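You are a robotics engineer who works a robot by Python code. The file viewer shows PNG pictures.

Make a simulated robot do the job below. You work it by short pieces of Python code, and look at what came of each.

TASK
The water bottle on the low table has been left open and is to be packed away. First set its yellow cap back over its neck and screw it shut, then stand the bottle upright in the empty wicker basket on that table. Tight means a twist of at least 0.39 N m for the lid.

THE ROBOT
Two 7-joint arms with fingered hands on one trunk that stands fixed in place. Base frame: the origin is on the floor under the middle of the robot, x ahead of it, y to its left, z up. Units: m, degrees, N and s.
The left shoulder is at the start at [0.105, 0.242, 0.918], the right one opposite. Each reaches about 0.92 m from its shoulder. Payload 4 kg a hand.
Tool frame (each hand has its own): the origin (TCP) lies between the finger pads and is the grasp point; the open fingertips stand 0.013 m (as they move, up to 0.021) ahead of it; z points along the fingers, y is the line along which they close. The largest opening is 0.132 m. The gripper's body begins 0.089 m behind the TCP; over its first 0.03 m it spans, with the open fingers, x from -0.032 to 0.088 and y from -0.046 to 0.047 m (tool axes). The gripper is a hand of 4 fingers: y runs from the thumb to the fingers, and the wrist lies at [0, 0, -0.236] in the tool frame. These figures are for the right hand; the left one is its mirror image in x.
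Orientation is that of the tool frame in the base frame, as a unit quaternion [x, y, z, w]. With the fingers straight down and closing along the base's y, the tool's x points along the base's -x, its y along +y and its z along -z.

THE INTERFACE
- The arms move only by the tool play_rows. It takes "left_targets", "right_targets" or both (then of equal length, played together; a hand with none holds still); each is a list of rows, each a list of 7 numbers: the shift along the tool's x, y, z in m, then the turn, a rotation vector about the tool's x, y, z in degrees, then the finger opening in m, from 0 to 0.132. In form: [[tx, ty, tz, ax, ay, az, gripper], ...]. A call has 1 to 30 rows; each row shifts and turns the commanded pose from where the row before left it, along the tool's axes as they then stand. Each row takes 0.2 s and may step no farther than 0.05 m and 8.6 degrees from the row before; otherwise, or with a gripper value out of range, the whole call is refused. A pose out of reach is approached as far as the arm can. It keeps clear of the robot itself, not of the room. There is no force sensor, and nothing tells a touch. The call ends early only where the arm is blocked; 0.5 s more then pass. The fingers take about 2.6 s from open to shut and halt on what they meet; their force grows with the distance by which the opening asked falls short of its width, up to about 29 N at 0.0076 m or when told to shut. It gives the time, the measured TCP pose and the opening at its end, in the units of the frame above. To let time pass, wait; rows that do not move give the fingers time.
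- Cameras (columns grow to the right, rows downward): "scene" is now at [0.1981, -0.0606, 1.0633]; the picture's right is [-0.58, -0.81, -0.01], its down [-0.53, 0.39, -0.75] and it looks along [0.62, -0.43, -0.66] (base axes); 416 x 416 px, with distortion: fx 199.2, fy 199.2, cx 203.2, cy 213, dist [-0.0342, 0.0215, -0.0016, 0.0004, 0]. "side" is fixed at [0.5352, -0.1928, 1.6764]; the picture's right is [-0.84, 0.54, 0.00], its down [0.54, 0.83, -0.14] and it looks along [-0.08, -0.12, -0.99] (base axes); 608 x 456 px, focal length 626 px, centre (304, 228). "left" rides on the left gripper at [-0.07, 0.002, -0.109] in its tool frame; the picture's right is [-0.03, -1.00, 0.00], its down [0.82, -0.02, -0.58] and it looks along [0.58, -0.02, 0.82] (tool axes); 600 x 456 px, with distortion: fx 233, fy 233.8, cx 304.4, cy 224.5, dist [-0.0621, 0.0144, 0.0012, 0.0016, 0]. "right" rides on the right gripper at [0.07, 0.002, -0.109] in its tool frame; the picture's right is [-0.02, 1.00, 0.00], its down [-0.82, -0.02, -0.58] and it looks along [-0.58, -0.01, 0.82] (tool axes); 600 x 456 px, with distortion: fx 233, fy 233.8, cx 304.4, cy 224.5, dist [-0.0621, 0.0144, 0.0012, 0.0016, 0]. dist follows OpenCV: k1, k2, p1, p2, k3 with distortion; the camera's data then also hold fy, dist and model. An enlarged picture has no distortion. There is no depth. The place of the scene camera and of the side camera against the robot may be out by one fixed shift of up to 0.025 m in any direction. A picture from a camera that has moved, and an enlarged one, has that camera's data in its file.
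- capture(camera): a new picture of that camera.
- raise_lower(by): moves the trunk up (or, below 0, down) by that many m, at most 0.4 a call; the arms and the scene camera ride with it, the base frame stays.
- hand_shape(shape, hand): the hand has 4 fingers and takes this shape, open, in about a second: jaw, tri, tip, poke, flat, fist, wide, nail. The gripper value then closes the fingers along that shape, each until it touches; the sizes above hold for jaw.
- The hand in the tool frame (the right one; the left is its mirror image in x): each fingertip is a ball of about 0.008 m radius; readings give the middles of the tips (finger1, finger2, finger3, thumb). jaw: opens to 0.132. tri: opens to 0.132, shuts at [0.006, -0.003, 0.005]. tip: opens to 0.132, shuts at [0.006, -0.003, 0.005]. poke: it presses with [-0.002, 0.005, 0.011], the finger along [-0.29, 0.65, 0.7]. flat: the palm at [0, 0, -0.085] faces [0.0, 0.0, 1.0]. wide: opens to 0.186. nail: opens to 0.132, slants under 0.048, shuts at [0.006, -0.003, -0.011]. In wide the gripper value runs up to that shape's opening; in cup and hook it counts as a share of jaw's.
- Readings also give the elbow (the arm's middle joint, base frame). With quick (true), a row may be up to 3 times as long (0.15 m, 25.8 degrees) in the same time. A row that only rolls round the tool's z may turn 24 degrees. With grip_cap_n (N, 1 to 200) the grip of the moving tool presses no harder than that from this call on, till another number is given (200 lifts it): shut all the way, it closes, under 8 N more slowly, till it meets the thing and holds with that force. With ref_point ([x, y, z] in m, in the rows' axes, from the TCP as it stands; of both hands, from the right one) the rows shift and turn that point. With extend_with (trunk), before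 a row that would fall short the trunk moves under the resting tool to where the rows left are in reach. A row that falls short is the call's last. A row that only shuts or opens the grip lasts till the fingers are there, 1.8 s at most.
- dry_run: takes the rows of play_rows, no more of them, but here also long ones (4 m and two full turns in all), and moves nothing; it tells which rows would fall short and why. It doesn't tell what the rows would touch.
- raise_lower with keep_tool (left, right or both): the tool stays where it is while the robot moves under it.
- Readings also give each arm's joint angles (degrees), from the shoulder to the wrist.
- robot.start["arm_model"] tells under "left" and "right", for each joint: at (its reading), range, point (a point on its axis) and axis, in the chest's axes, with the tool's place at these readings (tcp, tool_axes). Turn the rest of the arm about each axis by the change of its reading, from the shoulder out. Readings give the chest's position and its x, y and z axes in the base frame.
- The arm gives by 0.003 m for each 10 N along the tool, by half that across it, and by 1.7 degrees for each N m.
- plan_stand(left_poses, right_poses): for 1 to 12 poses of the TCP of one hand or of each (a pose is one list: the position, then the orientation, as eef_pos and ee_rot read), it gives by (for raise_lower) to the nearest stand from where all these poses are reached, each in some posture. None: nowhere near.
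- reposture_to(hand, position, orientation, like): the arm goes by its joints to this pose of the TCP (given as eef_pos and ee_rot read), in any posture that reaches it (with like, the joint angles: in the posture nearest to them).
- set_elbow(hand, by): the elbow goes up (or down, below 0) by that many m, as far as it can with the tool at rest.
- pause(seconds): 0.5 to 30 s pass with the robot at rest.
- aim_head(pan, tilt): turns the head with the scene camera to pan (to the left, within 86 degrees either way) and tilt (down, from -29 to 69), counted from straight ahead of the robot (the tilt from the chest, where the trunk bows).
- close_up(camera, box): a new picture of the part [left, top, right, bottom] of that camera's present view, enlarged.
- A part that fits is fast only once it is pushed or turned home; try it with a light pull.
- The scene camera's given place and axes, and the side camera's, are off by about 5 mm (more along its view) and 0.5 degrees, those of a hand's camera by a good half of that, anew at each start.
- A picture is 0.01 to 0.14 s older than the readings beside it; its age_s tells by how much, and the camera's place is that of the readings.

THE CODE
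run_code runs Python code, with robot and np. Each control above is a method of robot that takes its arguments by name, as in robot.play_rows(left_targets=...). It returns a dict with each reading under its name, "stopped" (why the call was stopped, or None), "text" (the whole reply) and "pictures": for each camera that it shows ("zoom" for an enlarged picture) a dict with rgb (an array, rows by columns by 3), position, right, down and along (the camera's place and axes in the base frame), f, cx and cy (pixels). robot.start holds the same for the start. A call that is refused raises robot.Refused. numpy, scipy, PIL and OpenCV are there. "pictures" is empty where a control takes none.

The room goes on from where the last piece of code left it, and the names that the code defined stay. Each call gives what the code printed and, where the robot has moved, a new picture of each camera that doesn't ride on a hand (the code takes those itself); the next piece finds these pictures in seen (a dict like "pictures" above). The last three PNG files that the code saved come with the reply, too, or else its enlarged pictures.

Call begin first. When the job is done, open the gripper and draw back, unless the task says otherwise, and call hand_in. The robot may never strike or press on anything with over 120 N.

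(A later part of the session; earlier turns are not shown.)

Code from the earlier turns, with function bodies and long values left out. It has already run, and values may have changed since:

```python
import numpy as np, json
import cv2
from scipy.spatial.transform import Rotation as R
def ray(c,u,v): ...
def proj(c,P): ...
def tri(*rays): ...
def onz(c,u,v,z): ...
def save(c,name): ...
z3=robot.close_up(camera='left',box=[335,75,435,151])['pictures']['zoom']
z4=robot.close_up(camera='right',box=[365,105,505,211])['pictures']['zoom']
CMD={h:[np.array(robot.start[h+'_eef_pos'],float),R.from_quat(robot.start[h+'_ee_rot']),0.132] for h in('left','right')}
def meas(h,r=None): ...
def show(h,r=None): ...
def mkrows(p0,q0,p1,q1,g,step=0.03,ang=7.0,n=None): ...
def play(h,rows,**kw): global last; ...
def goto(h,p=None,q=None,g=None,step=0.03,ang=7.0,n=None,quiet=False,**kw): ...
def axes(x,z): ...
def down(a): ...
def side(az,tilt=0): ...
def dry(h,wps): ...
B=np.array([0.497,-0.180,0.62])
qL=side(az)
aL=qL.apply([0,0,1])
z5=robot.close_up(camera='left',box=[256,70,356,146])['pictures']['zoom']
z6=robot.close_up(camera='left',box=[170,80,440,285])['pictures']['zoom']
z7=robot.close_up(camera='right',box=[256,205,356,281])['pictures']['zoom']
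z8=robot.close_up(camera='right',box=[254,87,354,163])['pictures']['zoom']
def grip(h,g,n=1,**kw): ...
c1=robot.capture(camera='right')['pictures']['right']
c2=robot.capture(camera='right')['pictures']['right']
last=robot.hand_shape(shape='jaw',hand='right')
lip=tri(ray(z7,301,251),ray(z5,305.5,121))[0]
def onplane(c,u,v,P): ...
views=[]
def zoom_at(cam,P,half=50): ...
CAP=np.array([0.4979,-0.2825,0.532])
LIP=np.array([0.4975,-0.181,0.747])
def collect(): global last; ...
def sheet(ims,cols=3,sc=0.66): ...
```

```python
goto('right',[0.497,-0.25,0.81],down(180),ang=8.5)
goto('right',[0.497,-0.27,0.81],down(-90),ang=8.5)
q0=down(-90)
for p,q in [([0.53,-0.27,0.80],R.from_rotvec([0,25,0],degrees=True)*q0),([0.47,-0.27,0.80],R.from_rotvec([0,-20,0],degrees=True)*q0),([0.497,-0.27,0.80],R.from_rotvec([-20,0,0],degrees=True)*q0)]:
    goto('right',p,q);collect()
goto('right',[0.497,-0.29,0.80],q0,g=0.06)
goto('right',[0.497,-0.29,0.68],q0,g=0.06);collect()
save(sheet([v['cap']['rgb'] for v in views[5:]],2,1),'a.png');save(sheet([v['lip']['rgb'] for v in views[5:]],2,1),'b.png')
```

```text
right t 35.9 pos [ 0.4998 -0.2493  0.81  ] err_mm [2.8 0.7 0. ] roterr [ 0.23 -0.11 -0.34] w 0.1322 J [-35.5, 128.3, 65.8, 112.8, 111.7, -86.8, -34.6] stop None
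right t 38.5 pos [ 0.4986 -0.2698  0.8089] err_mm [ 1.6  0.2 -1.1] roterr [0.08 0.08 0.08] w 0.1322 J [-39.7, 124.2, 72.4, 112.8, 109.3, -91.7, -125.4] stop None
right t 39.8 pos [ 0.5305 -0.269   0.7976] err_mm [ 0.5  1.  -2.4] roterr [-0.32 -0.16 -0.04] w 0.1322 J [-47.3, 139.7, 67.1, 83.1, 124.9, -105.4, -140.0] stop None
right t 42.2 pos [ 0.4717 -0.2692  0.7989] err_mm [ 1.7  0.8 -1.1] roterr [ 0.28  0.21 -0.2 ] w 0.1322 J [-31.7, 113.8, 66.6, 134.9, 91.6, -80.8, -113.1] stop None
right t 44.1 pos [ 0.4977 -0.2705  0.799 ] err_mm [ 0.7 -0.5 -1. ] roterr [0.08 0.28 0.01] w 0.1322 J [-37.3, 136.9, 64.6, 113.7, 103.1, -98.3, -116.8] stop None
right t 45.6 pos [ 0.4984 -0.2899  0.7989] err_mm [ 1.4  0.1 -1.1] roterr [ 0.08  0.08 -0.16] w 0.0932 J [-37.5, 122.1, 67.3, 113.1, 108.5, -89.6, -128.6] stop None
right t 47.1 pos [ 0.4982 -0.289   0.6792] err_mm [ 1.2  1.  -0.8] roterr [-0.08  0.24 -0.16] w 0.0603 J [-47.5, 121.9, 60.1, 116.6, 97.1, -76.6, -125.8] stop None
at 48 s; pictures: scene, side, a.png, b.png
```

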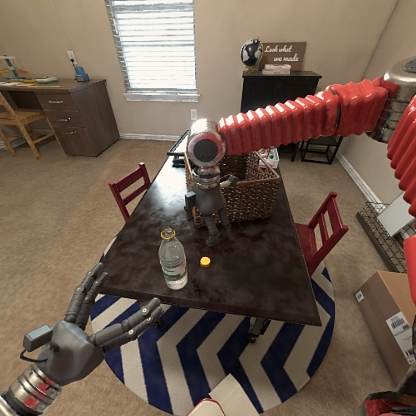

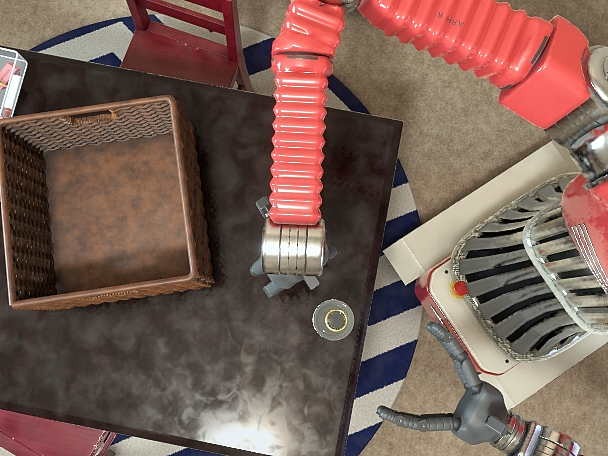

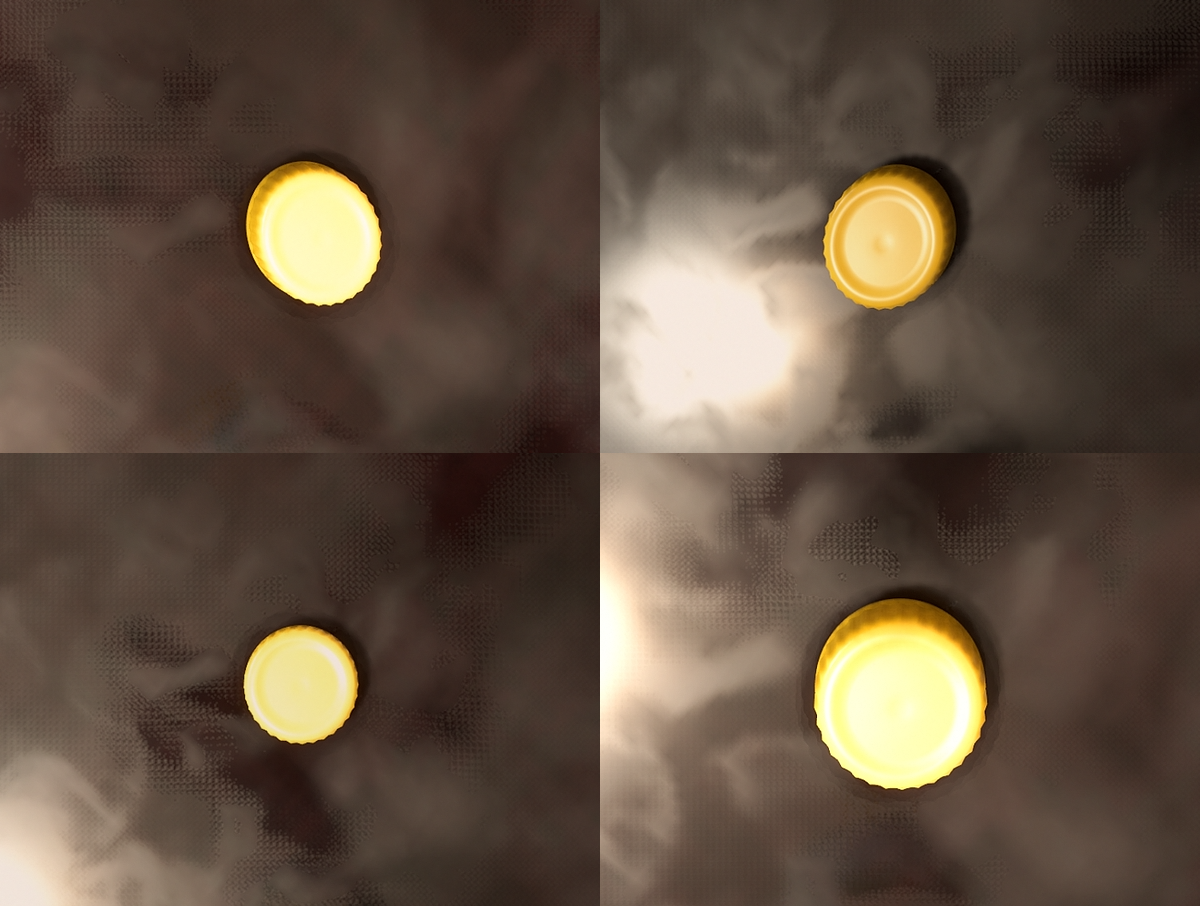

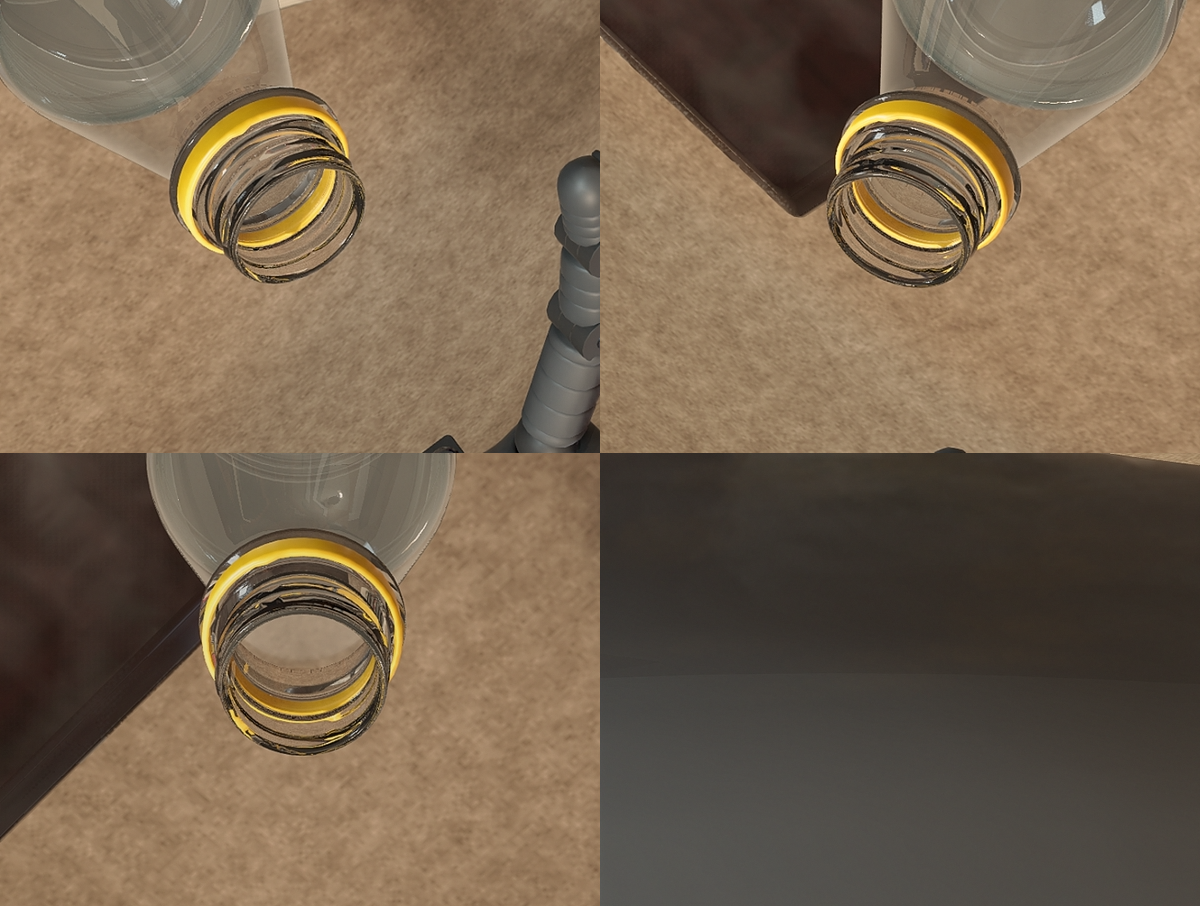

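```python
from scipy.optimize import least_squares
from scipy import ndimage as ndi
def ymask(im):
    im=im.astype(int);m=(im[...,0]-im[...,2]>60)&(im[...,1]>0.6*im[...,0])&(im[...,0]>110)|((im[...,0]>240)&(im[...,1]>240)&(im[...,0]-im[...,2]>25))
    m=ndi.binary_fill_holes(ndi.binary_opening(m,iterations=2))
    return m
dirs=np.array([[np.cos(a),np.sin(a)] for a in np.arange(0,2*np.pi-0.01,np.pi/8)])
def capsup(c):
    m=ymask(c['rgb']);lab,n=ndi.label(m);u,v=proj(c,CAP+[0,0,0.004])[0];l=lab[int(v),int(u)]
    yy,xx=np.nonzero(lab==l);return (np.stack([xx+.5,yy+.5],1)@dirs.T).max(0)+0.3
th=np.linspace(0,2*np.pi,90,endpoint=False);circ=np.stack([np.cos(th),np.sin(th),0*th],1)
def corr(c,q,x):
    d=dict(c);dR=q*R.from_rotvec(x[3:6],degrees=True)*q.inv()
    d['position']=np.array(c['position'])+q.apply(x[:3]/1000)
    for k in('right','down','along'): d[k]=dR.apply(c[k])
    return d
capobs={i:capsup(v['cap']) for i,v in enumerate(views) if i!=4}
s=0.66
lipobs={0:np.array([136,248,107,192])/s,1:np.array([131,256,83,190])/s,2:np.array([122,255,79,201])/s,3:np.array([117,251,76,201])/s,4:np.array([108,241,80,204])/s,5:np.array([232,366,162,283]),6:np.array([228,366,172,287]),7:np.array([217,386,158,302])}
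def res(x):
    out=[]
    cp=x[6:9]/1000;r=x[9]/1000;h=x[10]/1000;lp=x[11:14]/1000;lr=x[14]/1000
    for i,o in capobs.items():
        c=corr(views[i]['cap'],views[i]['q'],x)
        P=np.vstack([cp+r*circ-[0,0,0.001],cp+(r-0.001)*circ,cp+r*circ-[0,0,h]])
        out+=list(((proj(c,P)@dirs.T).max(0)-o)/4)
    for i,o in lipobs.items():
        c=corr(views[i]['lip'],views[i]['q'],x)
        uv=proj(c,lp+lr*circ);out+=list((np.array([uv[:,0].min(),uv[:,0].max(),uv[:,1].min(),uv[:,1].max()])-o)/3)
    out+=list(x[:3]/3)+list(x[3:6]/0.3)
    return np.array(out)
x0=np.array([0,0,0,0,0,0,497.9,-282.5,538,15.7,13,497.5,-181,747,13.])
f=least_squares(res,x0);XR=f.x[:6].copy();print(np.round(f.x,2),'rms',np.sqrt(np.mean(f.fun**2)))
print('sd',np.round(np.sqrt(np.diag(np.linalg.inv(f.jac.T@f.jac))),2))
print(np.round(f.fun[128:160].reshape(-1,4)*3,1))
print(np.round(np.abs(f.fun[:128].reshape(-1,16)*4).mean(1),1))
```

```text
[  -2.28    1.41    0.24   -0.24    0.27   -0.08  495.24 -282.24  548.99
   15.4    10.14  495.79 -180.7   748.03   12.31] rms 0.8787623651828809
sd [0.58 0.33 0.6  0.06 0.08 0.12 0.2  0.21 1.04 0.15 1.68 0.16 0.22 0.49
 0.09]
[[ 7.9  3.1  0.  -2.5]
 [ 3.5  0.1  9.1  7.8]
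 [ 0.3  1.1 -8.9 -2.5]
 [-4.3 -5.6 -2.1 -1.2]
 [ 5.8  3.1  2.3  0.9]
 [-2.5 -2.6  1.   0.7]
 [-4.4 -0.4 -1.1 -0.1]
 [-4.2 -3.9 -5.2 -0.2]]
[3.1 4.4 1.  1.7 1.5 3.1 1.5 1.4]
at 48 s; pictures: none, as the robot has not moved
```

```python
CAP=np.array([0.4955,-0.2822,0.541])
def collect_cap():
    global last
    last=robot.pause(seconds=0.5)
    p,q=meas('right')
    views.append(dict(p=p,q=q,cap=zoom_at('right',CAP,60)))
for p in ([0.4955,-0.282,0.62],[0.4955,-0.34,0.60],[0.4955,-0.282,0.585]):
    goto('right',p,q0,g=0.06,step=0.02);collect_cap()
zl=zoom_at('left',CAP,50)
zs=zoom_at('scene',CAP+[0,0.01,0.02],35)
save(sheet([v['cap']['rgb'] for v in views[9:]]+[zl['rgb']],2,1),'a.png');save(zs,'b.png')
```

```text
right t 48.9 pos [ 0.4968 -0.2815  0.6174] err_mm [ 1.3  0.5 -2.6] roterr [-0.16  0.32 -0.16] w 0.0603 J [-50.7, 125.1, 53.1, 116.2, 92.1, -67.5, -123.0] stop None
right t 50.5 pos [ 0.4969 -0.3399  0.5994] err_mm [ 1.4  0.1 -0.6] roterr [ 0.08  0.08 -0.16] w 0.0603 J [-50.3, 118.8, 49.4, 113.2, 90.8, -66.1, -131.9] stop None
right t 52.1 pos [ 0.4972 -0.2824  0.5847] err_mm [ 1.7 -0.4 -0.3] roterr [-0.08  0.24 -0.16] w 0.0603 J [-51.8, 128.0, 48.0, 114.7, 90.2, -61.6, -121.9] stop None
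at 53 s; pictures: scene, side, a.png, b.png
```

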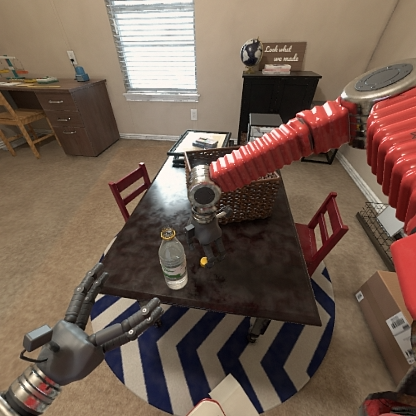

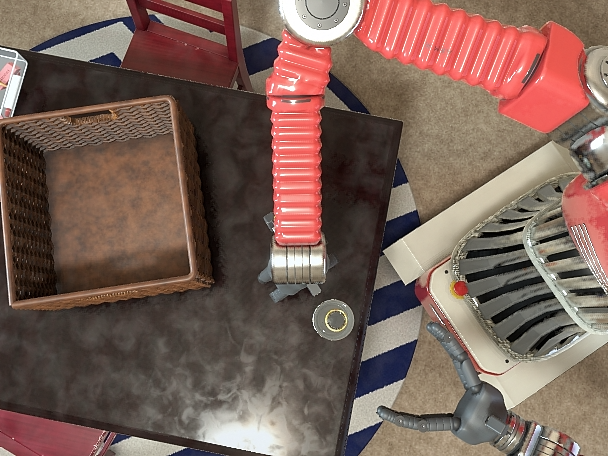

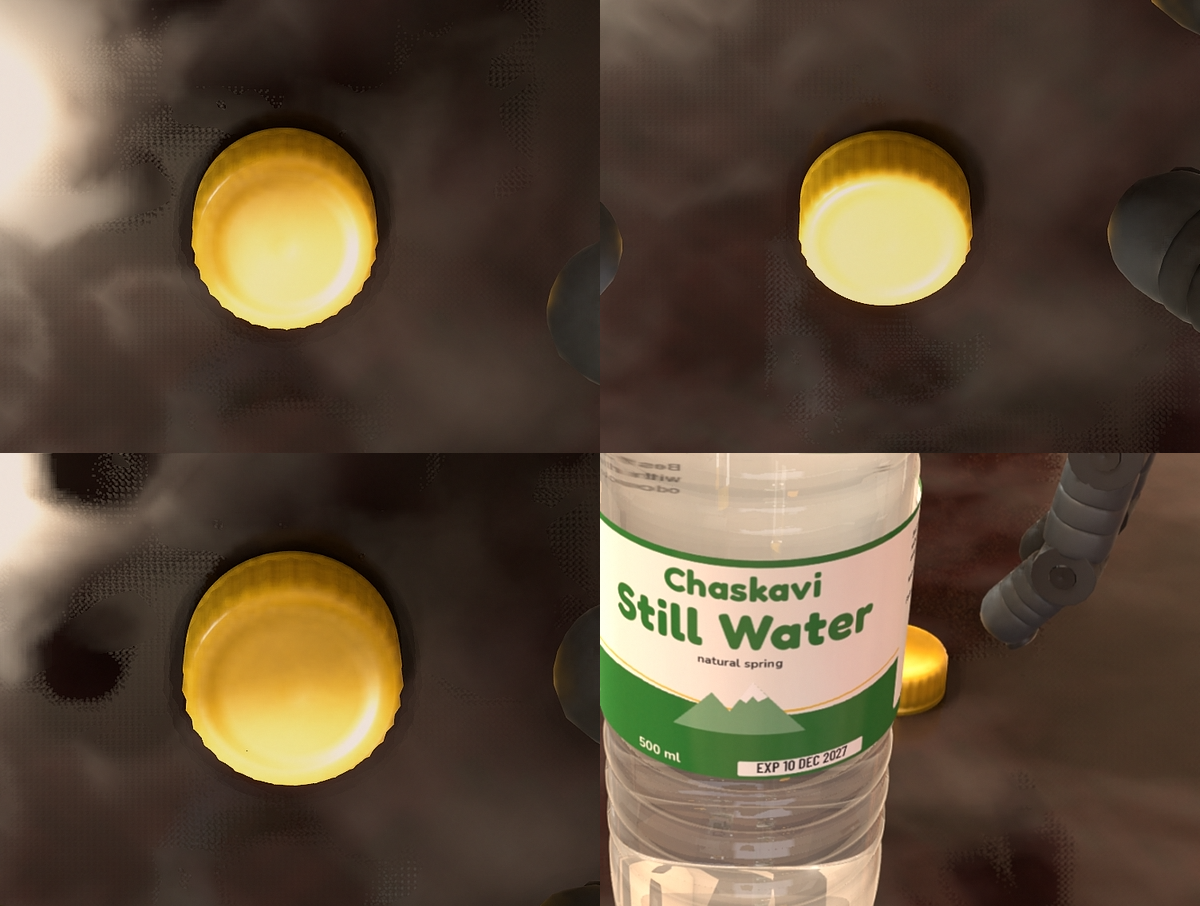

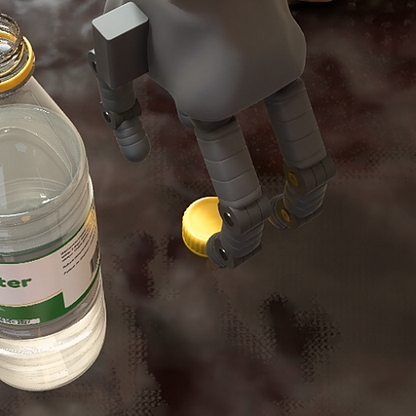

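```python
def capsup2(c):
    im=c['rgb'].astype(int);m=(im[...,0]-im[...,2]>60)&(im[...,1]>0.5*im[...,0])&(im[...,0]>85)|((im[...,0]>240)&(im[...,1]>240)&(im[...,0]-im[...,2]>25))
    m=ndi.binary_fill_holes(ndi.binary_opening(m,iterations=2));lab,n=ndi.label(m);u,v=proj(c,CAP+[0,0,0.004])[0];l=lab[int(v),int(u)]
    yy,xx=np.nonzero(lab==l);return (np.stack([xx+.5,yy+.5],1)@dirs.T).max(0)+0.3
for i in (9,10,11): capobs[i]=capsup2(views[i]['cap'])
NV=len(views)
def res(x):
    out=[]
    cp=x[6:9]/1000;r=x[9]/1000;h=x[10]/1000;lp=x[11:14]/1000;lr=x[14]/1000;nz=x[15:].reshape(-1,6)
    for i,o in capobs.items():
        c=corr(views[i]['cap'],views[i]['q'],x[:6]+nz[i])
        P=np.vstack([cp+r*circ-[0,0,0.0015],cp+(r-0.0015)*circ,cp+r*circ-[0,0,h]])
        out+=list(((proj(c,P)@dirs.T).max(0)-o)/2)
    for i,o in lipobs.items():
        c=corr(views[i]['lip'],views[i]['q'],x[:6]+nz[i])
        uv=proj(c,lp+lr*circ);out+=list((np.array([uv[:,0].min(),uv[:,0].max(),uv[:,1].min(),uv[:,1].max()])-o)/2)
    out+=list(x[:3]/3)+list(x[3:6]/0.3)+list((nz/np.array([.4,.4,.4,.12,.12,.12])).ravel())
    return np.array(out)
f=least_squares(res,np.r_[x0,np.zeros(6*NV)]);XR=f.x[:6].copy();print(np.round(f.x[:15],2),'rms',np.sqrt(np.mean(f.fun**2)))
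print('sd',np.round(np.sqrt(np.diag(np.linalg.inv(f.jac.T@f.jac)))[:15],2))
print(np.round(f.x[15:].reshape(-1,6),2))
a=robot.close_up(camera='left',box=[230,0,490,200])['pictures']['zoom']
b=robot.close_up(camera='side',box=[240,200,380,350])['pictures']['zoom']
c=robot.close_up(camera='scene',box=[140,160,260,280])['pictures']['zoom']
```

```text
[  -1.72    1.     -0.2    -0.29    0.25   -0.23  495.31 -282.48  548.35
   15.43   12.07  495.75 -180.54  747.56   12.38] rms 0.6404625398474002
sd [0.71 0.42 1.15 0.07 0.1  0.18 0.31 0.37 1.18 0.07 0.46 0.28 0.31 1.06
 0.08]
[[ 0.04  0.34 -0.14  0.    0.13 -0.12]
 [-0.53  0.13 -0.21 -0.04 -0.15  0.01]
 [ 0.42  0.07  0.01  0.05 -0.01 -0.09]
 [ 0.04 -0.21 -0.    0.03  0.07  0.04]
 [-0.12  0.31  0.05 -0.08 -0.02 -0.03]
 [-0.06 -0.31  0.2   0.04 -0.03  0.07]
 [ 0.25 -0.18 -0.42 -0.07  0.09  0.06]
 [ 0.14 -0.26  0.42  0.09  0.    0.06]
 [ 0.01  0.04  0.07 -0.02  0.01 -0.  ]
 [ 0.41  0.28  0.2  -0.09  0.14 -0.03]
 [-0.3   0.24 -0.13 -0.06 -0.1  -0.05]
 [-0.31 -0.43 -0.04  0.1  -0.08  0.04]]
at 53 s; pictures: 114_zoom.png, 115_zoom.png, 116_zoom.png
```

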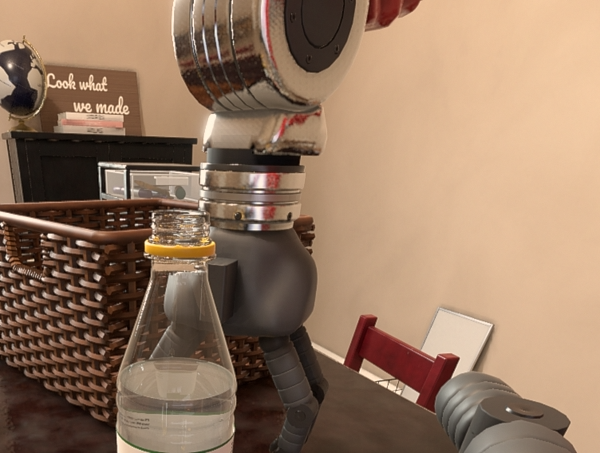

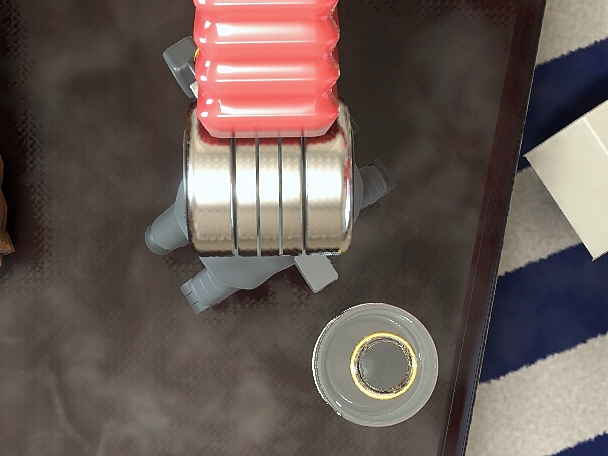

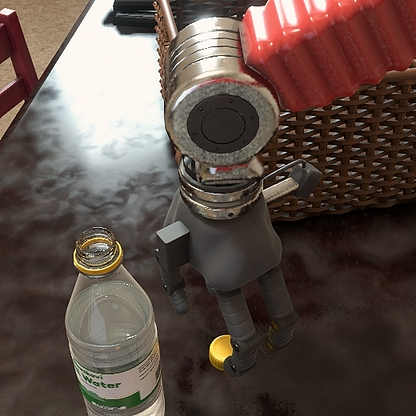

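```python
CAP=f.x[6:9]/1000;LIP=f.x[11:14]/1000
def settle(h,target,q=None,it=2):
    global last
    for i in range(it):
        p,qq=meas(h);e=np.array(target)-p
        if np.linalg.norm(e)<0.0006: break
        goto(h,CMD[h][0]+e,quiet=True)
    show(h)
goto('right',[CAP[0]-0.0015,CAP[1],0.565],q0,g=0.036,step=0.01)
grip('right',0.036,2)
goto('right',[CAP[0]-0.0015,CAP[1],0.553],q0,step=0.004)
last=robot.pause(seconds=0.5);show('right')
a=robot.close_up(camera='right',box=[224,140,384,262])['pictures']['zoom']
b=zoom_at('left',CAP,40)
print(last['right_fingertips'])
```

```text
right t 53.6 pos [ 0.4963 -0.2835  0.5656] err_mm [ 2.5 -1.   0.6] roterr [-0.    0.16 -0.16] w 0.0338 J [-51.6, 129.6, 44.2, 114.2, 89.4, -57.6, -121.2] stop None
right w 0.0357 [[0.018, 0.0245, 0.0054], [-0.018, 0.0249, 0.0051], [-0.0174, -0.0248, 0.0045], [0.0177, -0.0254, 0.0053]] t 54.1
right t 55.0 pos [ 0.4952 -0.2821  0.5524] err_mm [ 1.4  0.4 -0.6] roterr [-0.08  0.24 -0.16] w 0.0357 J [-53.0, 130.3, 43.8, 113.5, 88.3, -56.3, -120.6] stop None
right t 55.5 pos [ 0.4948 -0.2821  0.5523] err_mm [ 1.   0.4 -0.7] roterr [-0.    0.16 -0.16] w 0.0357 J [-53.0, 130.2, 43.7, 113.6, 88.2, -56.2, -120.5] stop None
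[[0.018, 0.0245, 0.0054], [-0.018, 0.0249, 0.0051], [-0.0174, -0.0248, 0.0045], [0.0177, -0.0254, 0.0053]]
at 56 s; pictures: scene, side, 121_zoom.png, 123_zoom.png
```

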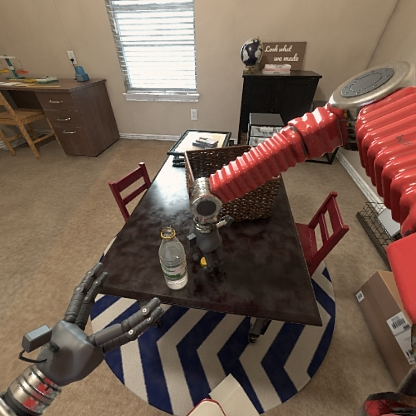

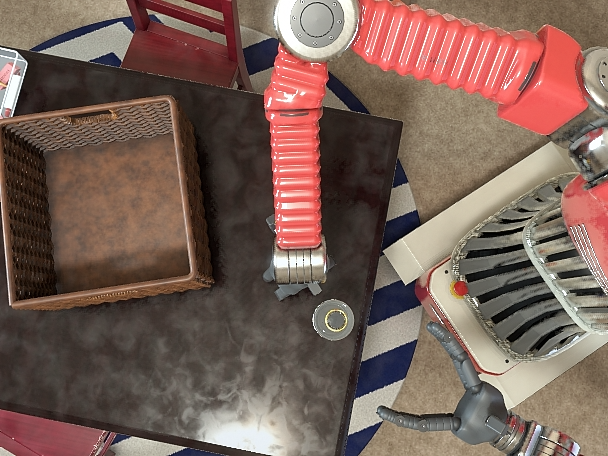

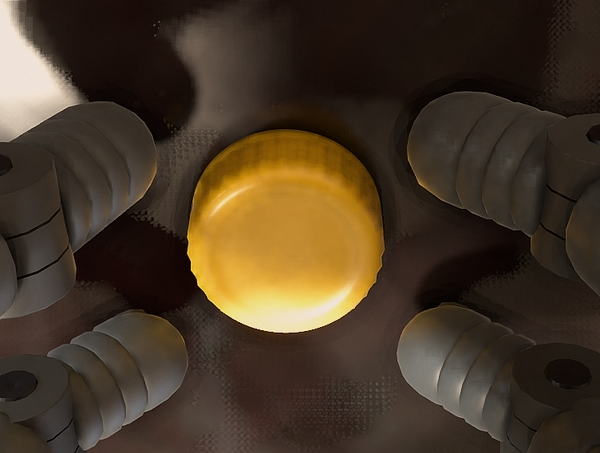

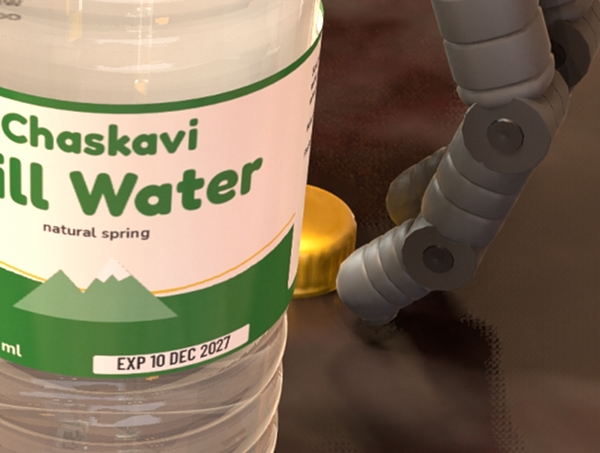

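```python
def capfit(c,q,P0,r=0.0154,h=0.012):
    global CAP
    keep=CAP;CAP=np.array(P0)-[0,0,0.006];o=capsup2(c);CAP=keep
    cc=corr(c,q,XR)
    def rs(x):
        cp=x/1000;P=np.vstack([cp+r*circ-[0,0,0.0015],cp+(r-0.0015)*circ,cp+r*circ-[0,0,h]])
        return (proj(cc,P)@dirs.T).max(0)-o
    g=least_squares(rs,np.array(P0)*1000,loss='soft_l1',f_scale=2);return g.x/1000,np.abs(g.fun).mean()
def rz():
    return robot.close_up(camera='right',box=[224,140,384,262])['pictures']['zoom']
ims=[]
for dz in (0,-0.0015,-0.001,-0.001):
    if dz: goto('right',CMD['right'][0]+[0,0,dz],quiet=True);last=robot.pause(seconds=0.5)
    p,q=meas('right');c=rz();cp,e=capfit(c,q,CAP)
    print('cmd z',round(CMD['right'][0][2],4),'meas',p,'cap',cp,round(e,1),'cap in tool',q.inv().apply(cp-p),'tips z',[t[2] for t in last['right_fingertips']])
    ims.append(c['rgb'])
b=zoom_at('left',CAP,40);ims.append(b['rgb'])
save(sheet(ims),'a.png')
```

```text
cmd z 0.553 meas [ 0.4948 -0.2821  0.5523] cap [ 0.4944 -0.2826  0.549 ] 0.7 cap in tool [0.0004 0.0004 0.0033] tips z [0.0054, 0.0051, 0.0045, 0.0053]
cmd z 0.5515 meas [ 0.4953 -0.2821  0.5509] cap [ 0.4947 -0.2836  0.5474] 0.7 cap in tool [0.0015 0.0007 0.0035] tips z [0.0054, 0.0051, 0.0045, 0.0053]
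cmd z 0.5505 meas [ 0.4946 -0.2837  0.5493] cap [ 0.494  -0.2826  0.5491] 0.7 cap in tool [-0.0011  0.0006  0.0002] tips z [0.0054, 0.0051, 0.0045, 0.0053]
cmd z 0.5495 meas [ 0.4963 -0.2828  0.5492] cap [ 0.4949 -0.2821  0.5489] 0.7 cap in tool [-0.0007  0.0014  0.0003] tips z [0.0054, 0.0051, 0.0045, 0.0053]
at 59 s; pictures: scene, side, a.png
```

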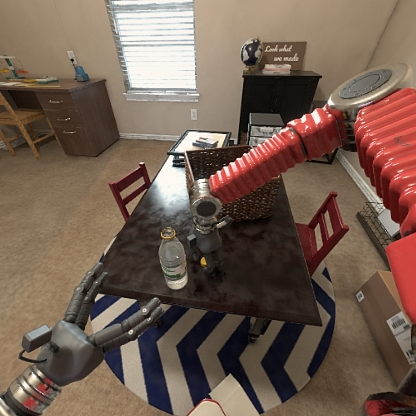

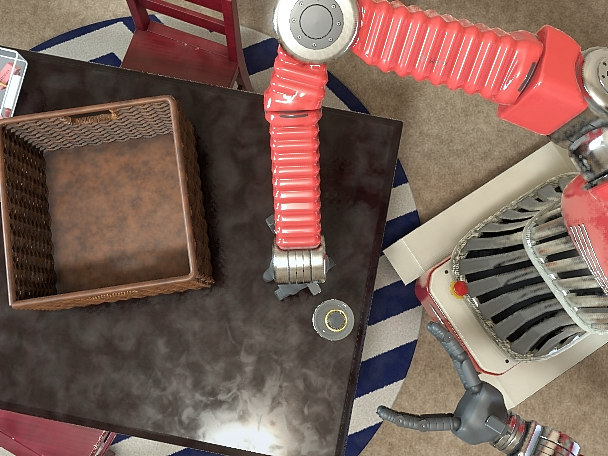

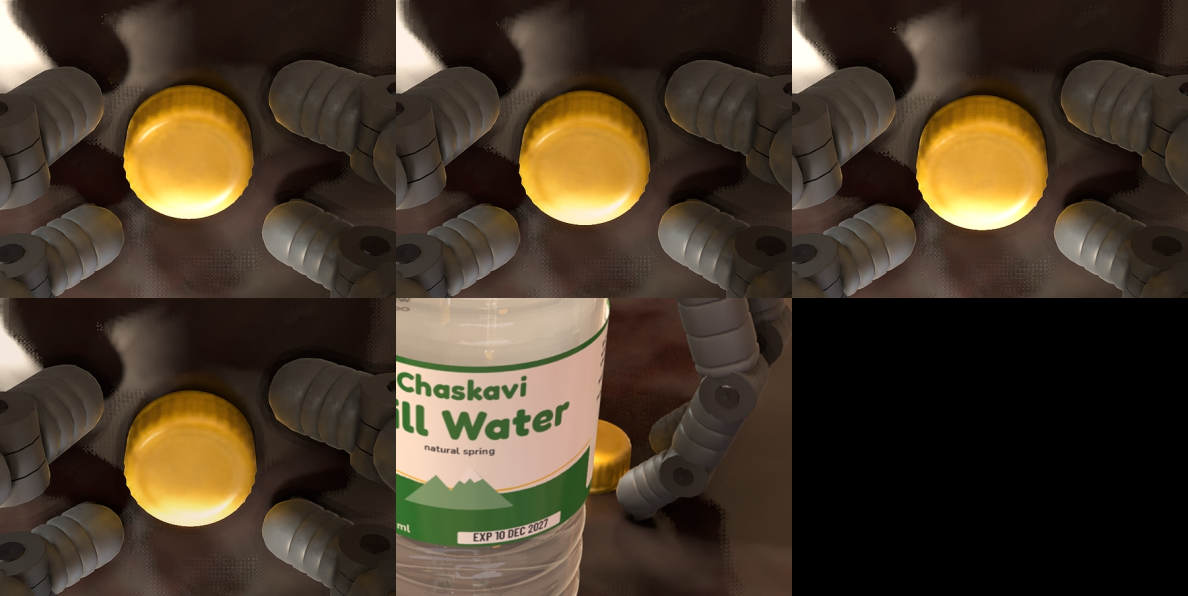

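```python
goto('right',CMD['right'][0]+[-0.0003,0,0.0007],quiet=True)
grip('right',0.0,2,grip_cap_n=10)
c1=rz();p,q=meas('right');cp,e=capfit(c1,q,CAP);print('cap in tool',q.inv().apply(cp-p),e);show('right')
goto('right',CMD['right'][0]+[0,0,0.03],step=0.008)
c2=rz();p,q=meas('right');cp,e=capfit(c2,q,p);print('cap in tool',q.inv().apply(cp-p),e);print(last['right_fingertips'])
b=zoom_at('left',p,40)
save(sheet([c1['rgb'],c2['rgb'],b['rgb']],2,1),'a.png')
```

```text
right w 0.0075 [[0.0186, 0.0092, 0.0051], [-0.0186, 0.0073, 0.0047], [-0.0174, -0.0098, 0.0053], [0.019, -0.0101, 0.0039]] t 61.1
cap in tool [-0.0097 -0.0014  0.009 ] 6.018251232350073
right t 61.1 pos [ 0.4944 -0.2828  0.549 ] err_mm [ 0.9 -0.3 -1.2] roterr [-0.    0.16 -0.16] w 0.0075 J [-53.3, 130.4, 43.6, 113.4, 88.0, -55.9, -120.5] stop None
right t 62.4 pos [ 0.4947 -0.2813  0.5789] err_mm [ 1.2  1.2 -1.3] roterr [-0.    0.16 -0.16] w 0.0075 J [-49.3, 129.2, 44.1, 115.4, 90.8, -58.7, -121.4] stop None
cap in tool [-0.0013  0.0001  0.0012] 3.985854839782585
[[0.0186, 0.0092, 0.0051], [-0.0186, 0.0073, 0.0047], [-0.0174, -0.0098, 0.0053], [0.019, -0.0101, 0.0039]]
at 62 s; pictures: scene, side, a.png
```

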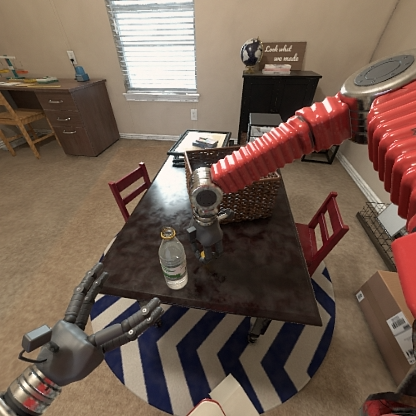

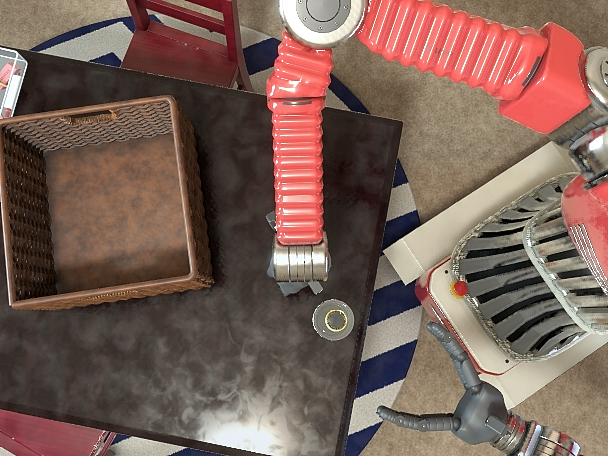

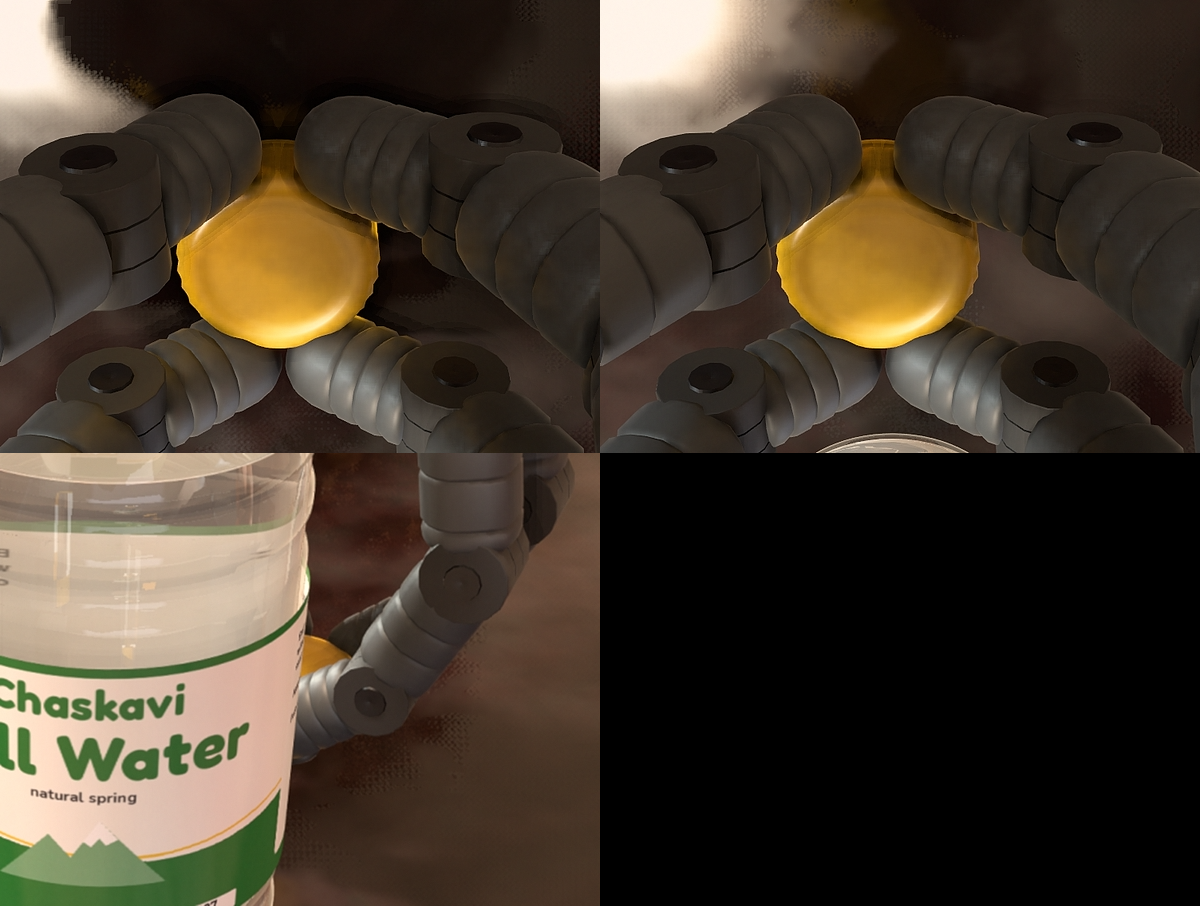

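```python
goto('right',[0.494,-0.29,0.66],step=0.025)
goto('right',[0.494,-0.28,0.785],step=0.025)
goto('right',[LIP[0]-0.001,LIP[1],0.785],step=0.02)
goto('left',B-0.10*aL+[0,0,0.085],qL)
last=robot.pause(seconds=0.5);show('right');show('left')
a=zoom_at('left',LIP+[0,0,0.015],55);b=robot.close_up(camera='right',box=[224,80,404,262])['pictures']['zoom']
c=zoom_at('scene',LIP+[0,0.01,0.02],35)
save(a,'a.png');save(b,'b.png');save(c,'c.png')
```

```text
right t 63.6 pos [ 0.4956 -0.2896  0.6604] err_mm [1.6 0.4 0.4] roterr [ 0.08  0.24 -0.16] w 0.0075 J [-38.7, 125.8, 45.9, 117.2, 99.5, -67.3, -126.2] stop None
right t 65.2 pos [ 0.4942 -0.278   0.7838] err_mm [ 0.2  2.  -1.2] roterr [ 0.16  0.32 -0.16] w 0.0075 J [-28.8, 126.2, 53.4, 114.9, 111.6, -80.6, -128.7] stop None
right t 66.6 pos [ 0.4945 -0.1808  0.7851] err_mm [-0.2 -0.3  0.1] roterr [0.08 0.41 0.  ] w 0.0075 J [-31.7, 140.6, 57.2, 114.0, 115.9, -74.7, -118.0] stop None
left t 67.6 pos [ 0.4569 -0.0894  0.7049] err_mm [ 2.2 -0.  -0.1] roterr [-0.07 -0.02  0.11] w 0.1321 J [39.1, 32.5, -56.0, 126.4, -150.4, 17.0, -83.3] stop None
right t 68.1 pos [ 0.4951 -0.1791  0.784 ] err_mm [ 0.4  1.4 -1. ] roterr [0.08 0.41 0.  ] w 0.0075 J [-31.4, 140.5, 57.4, 114.0, 116.1, -74.9, -118.0] stop None
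left t 68.1 pos [ 0.4566 -0.0894  0.7057] err_mm [ 1.9 -0.   0.7] roterr [ 0.04 -0.05  0.22] w 0.1321 J [39.1, 32.5, -55.9, 126.4, -150.4, 17.1, -83.3] stop None
at 68 s; pictures: scene, side, a.png, b.png, c.png
```

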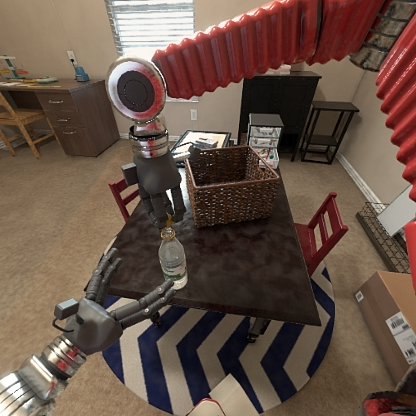

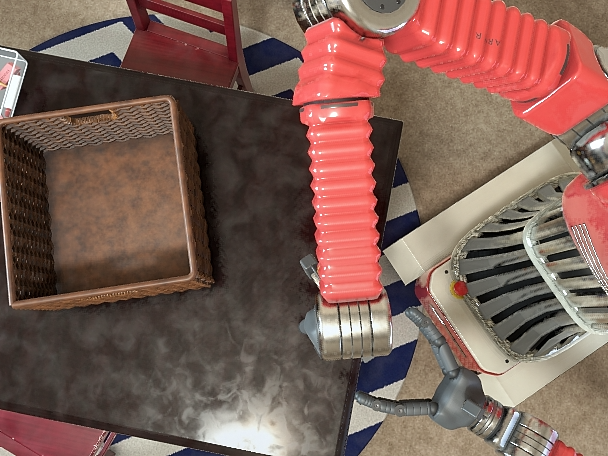

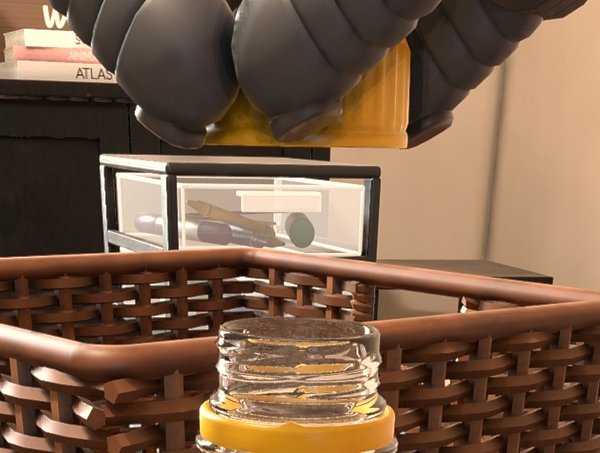

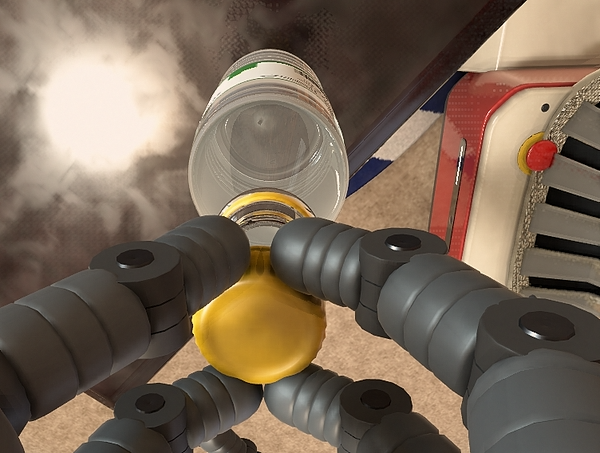

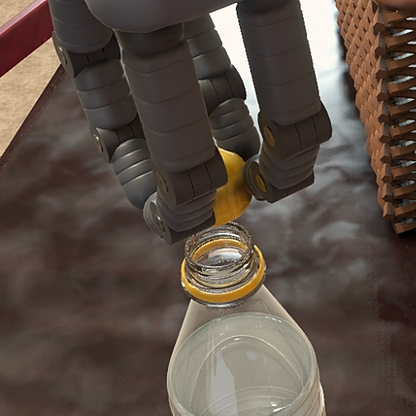

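```python
V2=[]
for yaw in (-90,-155,-200,-110,-65):
    goto('right',[LIP[0]-0.0005,LIP[1]-0.0005,0.767],down(yaw),step=0.008,ang=12 if yaw!=-90 else 7,quiet=True)
    last=robot.pause(seconds=0.5);show('right')
    p,q=meas('right')
    V2.append(dict(p=p,q=q,l=zoom_at('left',LIP+[0,0,0.006],45),s=zoom_at('scene',LIP+[0,0.01,0.012],35),ql=meas('left')[1]))
save(sheet([v['l']['rgb'] for v in V2],2,1),'a.png')
save(np.hstack([v['s']['rgb'] for v in V2[:3]]),'b.png')
```

```text
right t 69.5 pos [ 0.4957 -0.1816  0.7661] err_mm [ 0.5 -0.6 -0.9] roterr [0.08 0.41 0.  ] w 0.0075 J [-32.8, 140.5, 56.3, 114.7, 114.3, -73.0, -117.4] stop None
right t 71.9 pos [ 0.4973 -0.1813  0.7649] err_mm [ 2.1 -0.3 -2.1] roterr [0.11 0.02 0.04] w 0.0075 J [-32.4, 140.8, 55.5, 114.6, 114.6, -72.4, -52.6] stop None
right t 73.6 pos [ 0.497  -0.1824  0.7653] err_mm [ 1.8 -1.4 -1.7] roterr [ 0.09 -0.13  0.04] w 0.0075 J [-32.8, 140.4, 56.5, 114.6, 114.3, -73.3, -7.3] stop None
right t 76.0 pos [ 0.4965 -0.1799  0.7658] err_mm [ 1.3  1.1 -1.2] roterr [ 0.16 -0.03 -0.05] w 0.0075 J [-40.6, 137.1, 66.0, 114.8, 109.5, -79.3, -94.6] stop None
right t 77.8 pos [ 0.4959 -0.1815  0.7664] err_mm [ 0.7 -0.5 -0.6] roterr [0.06 0.1  0.09] w 0.0075 J [-44.6, 136.1, 70.8, 114.7, 107.5, -82.4, -138.6] stop None
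at 78 s; pictures: scene, side, a.png, b.png
```

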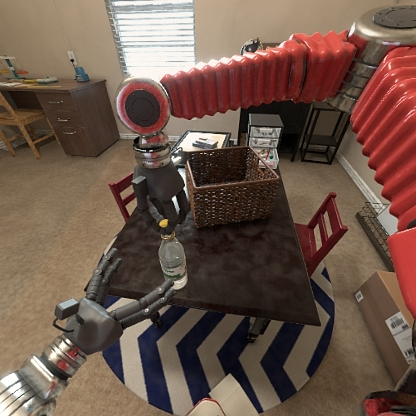

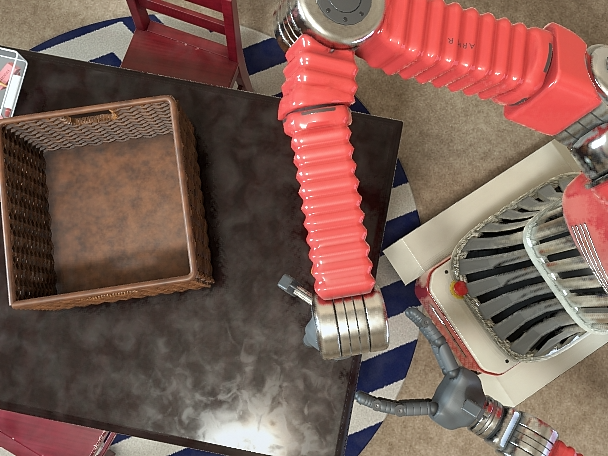

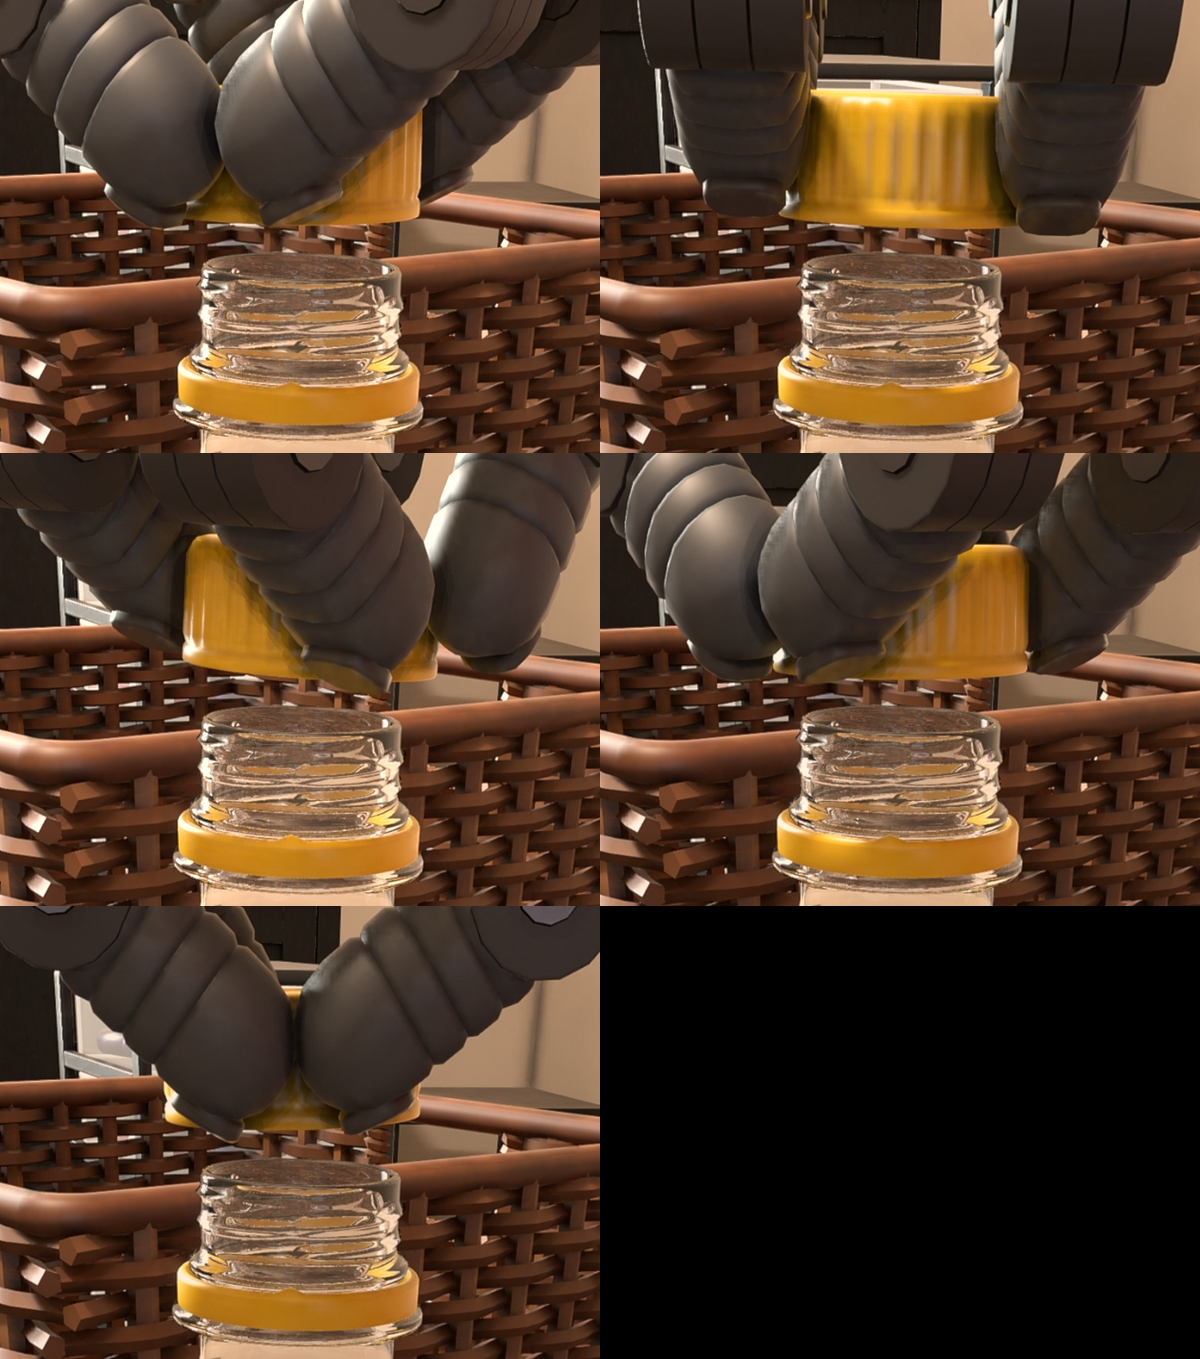

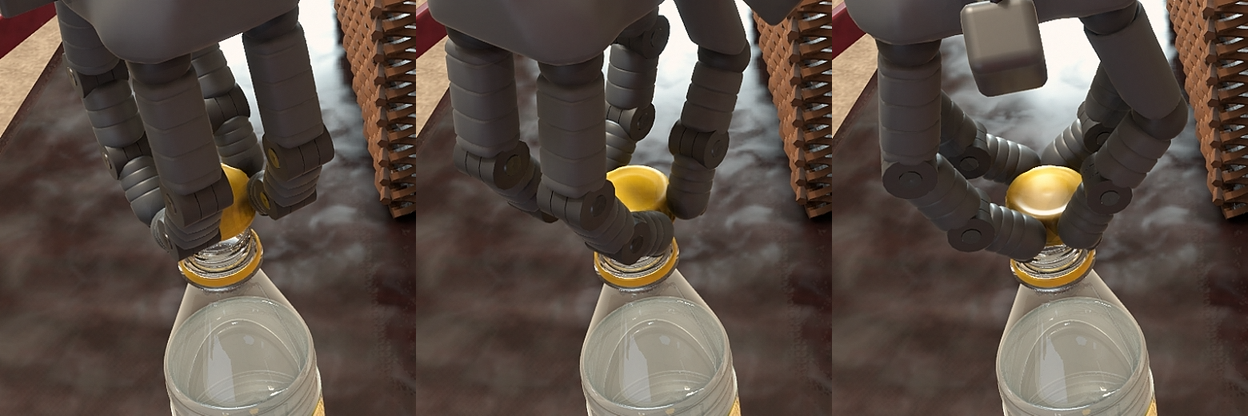

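```python
OFF=np.array([0.0003,-0.0011,0])
def look(tag=None):
    global last
    last=robot.pause(seconds=0.5);show('right')
    return zoom_at('left',LIP+[0,0,0.0],45)
ims=[]
goto('right',[0.4940,-0.1803,0.7635],quiet=True);ims.append(look()['rgb'])
goto('right',CMD['right'][0]+[0,0,-0.002],quiet=True);ims.append(look()['rgb'])
s_=zoom_at('scene',LIP+[0,0.01,0.012],35)
save(sheet(ims,2,1),'a.png');save(s_,'b.png')
```

```text
right t 78.7 pos [ 0.4944 -0.1794  0.7629] err_mm [ 0.4  0.9 -0.6] roterr [0.06 0.1  0.09] w 0.0075 J [-44.8, 136.2, 70.5, 115.0, 107.1, -82.0, -138.2] stop None
right t 79.8 pos [ 0.495  -0.1794  0.7609] err_mm [ 1.   0.9 -0.6] roterr [0.06 0.1  0.09] w 0.0075 J [-45.0, 136.2, 70.4, 115.1, 107.0, -81.8, -138.1] stop None
at 80 s; pictures: scene, side, a.png, b.png
```

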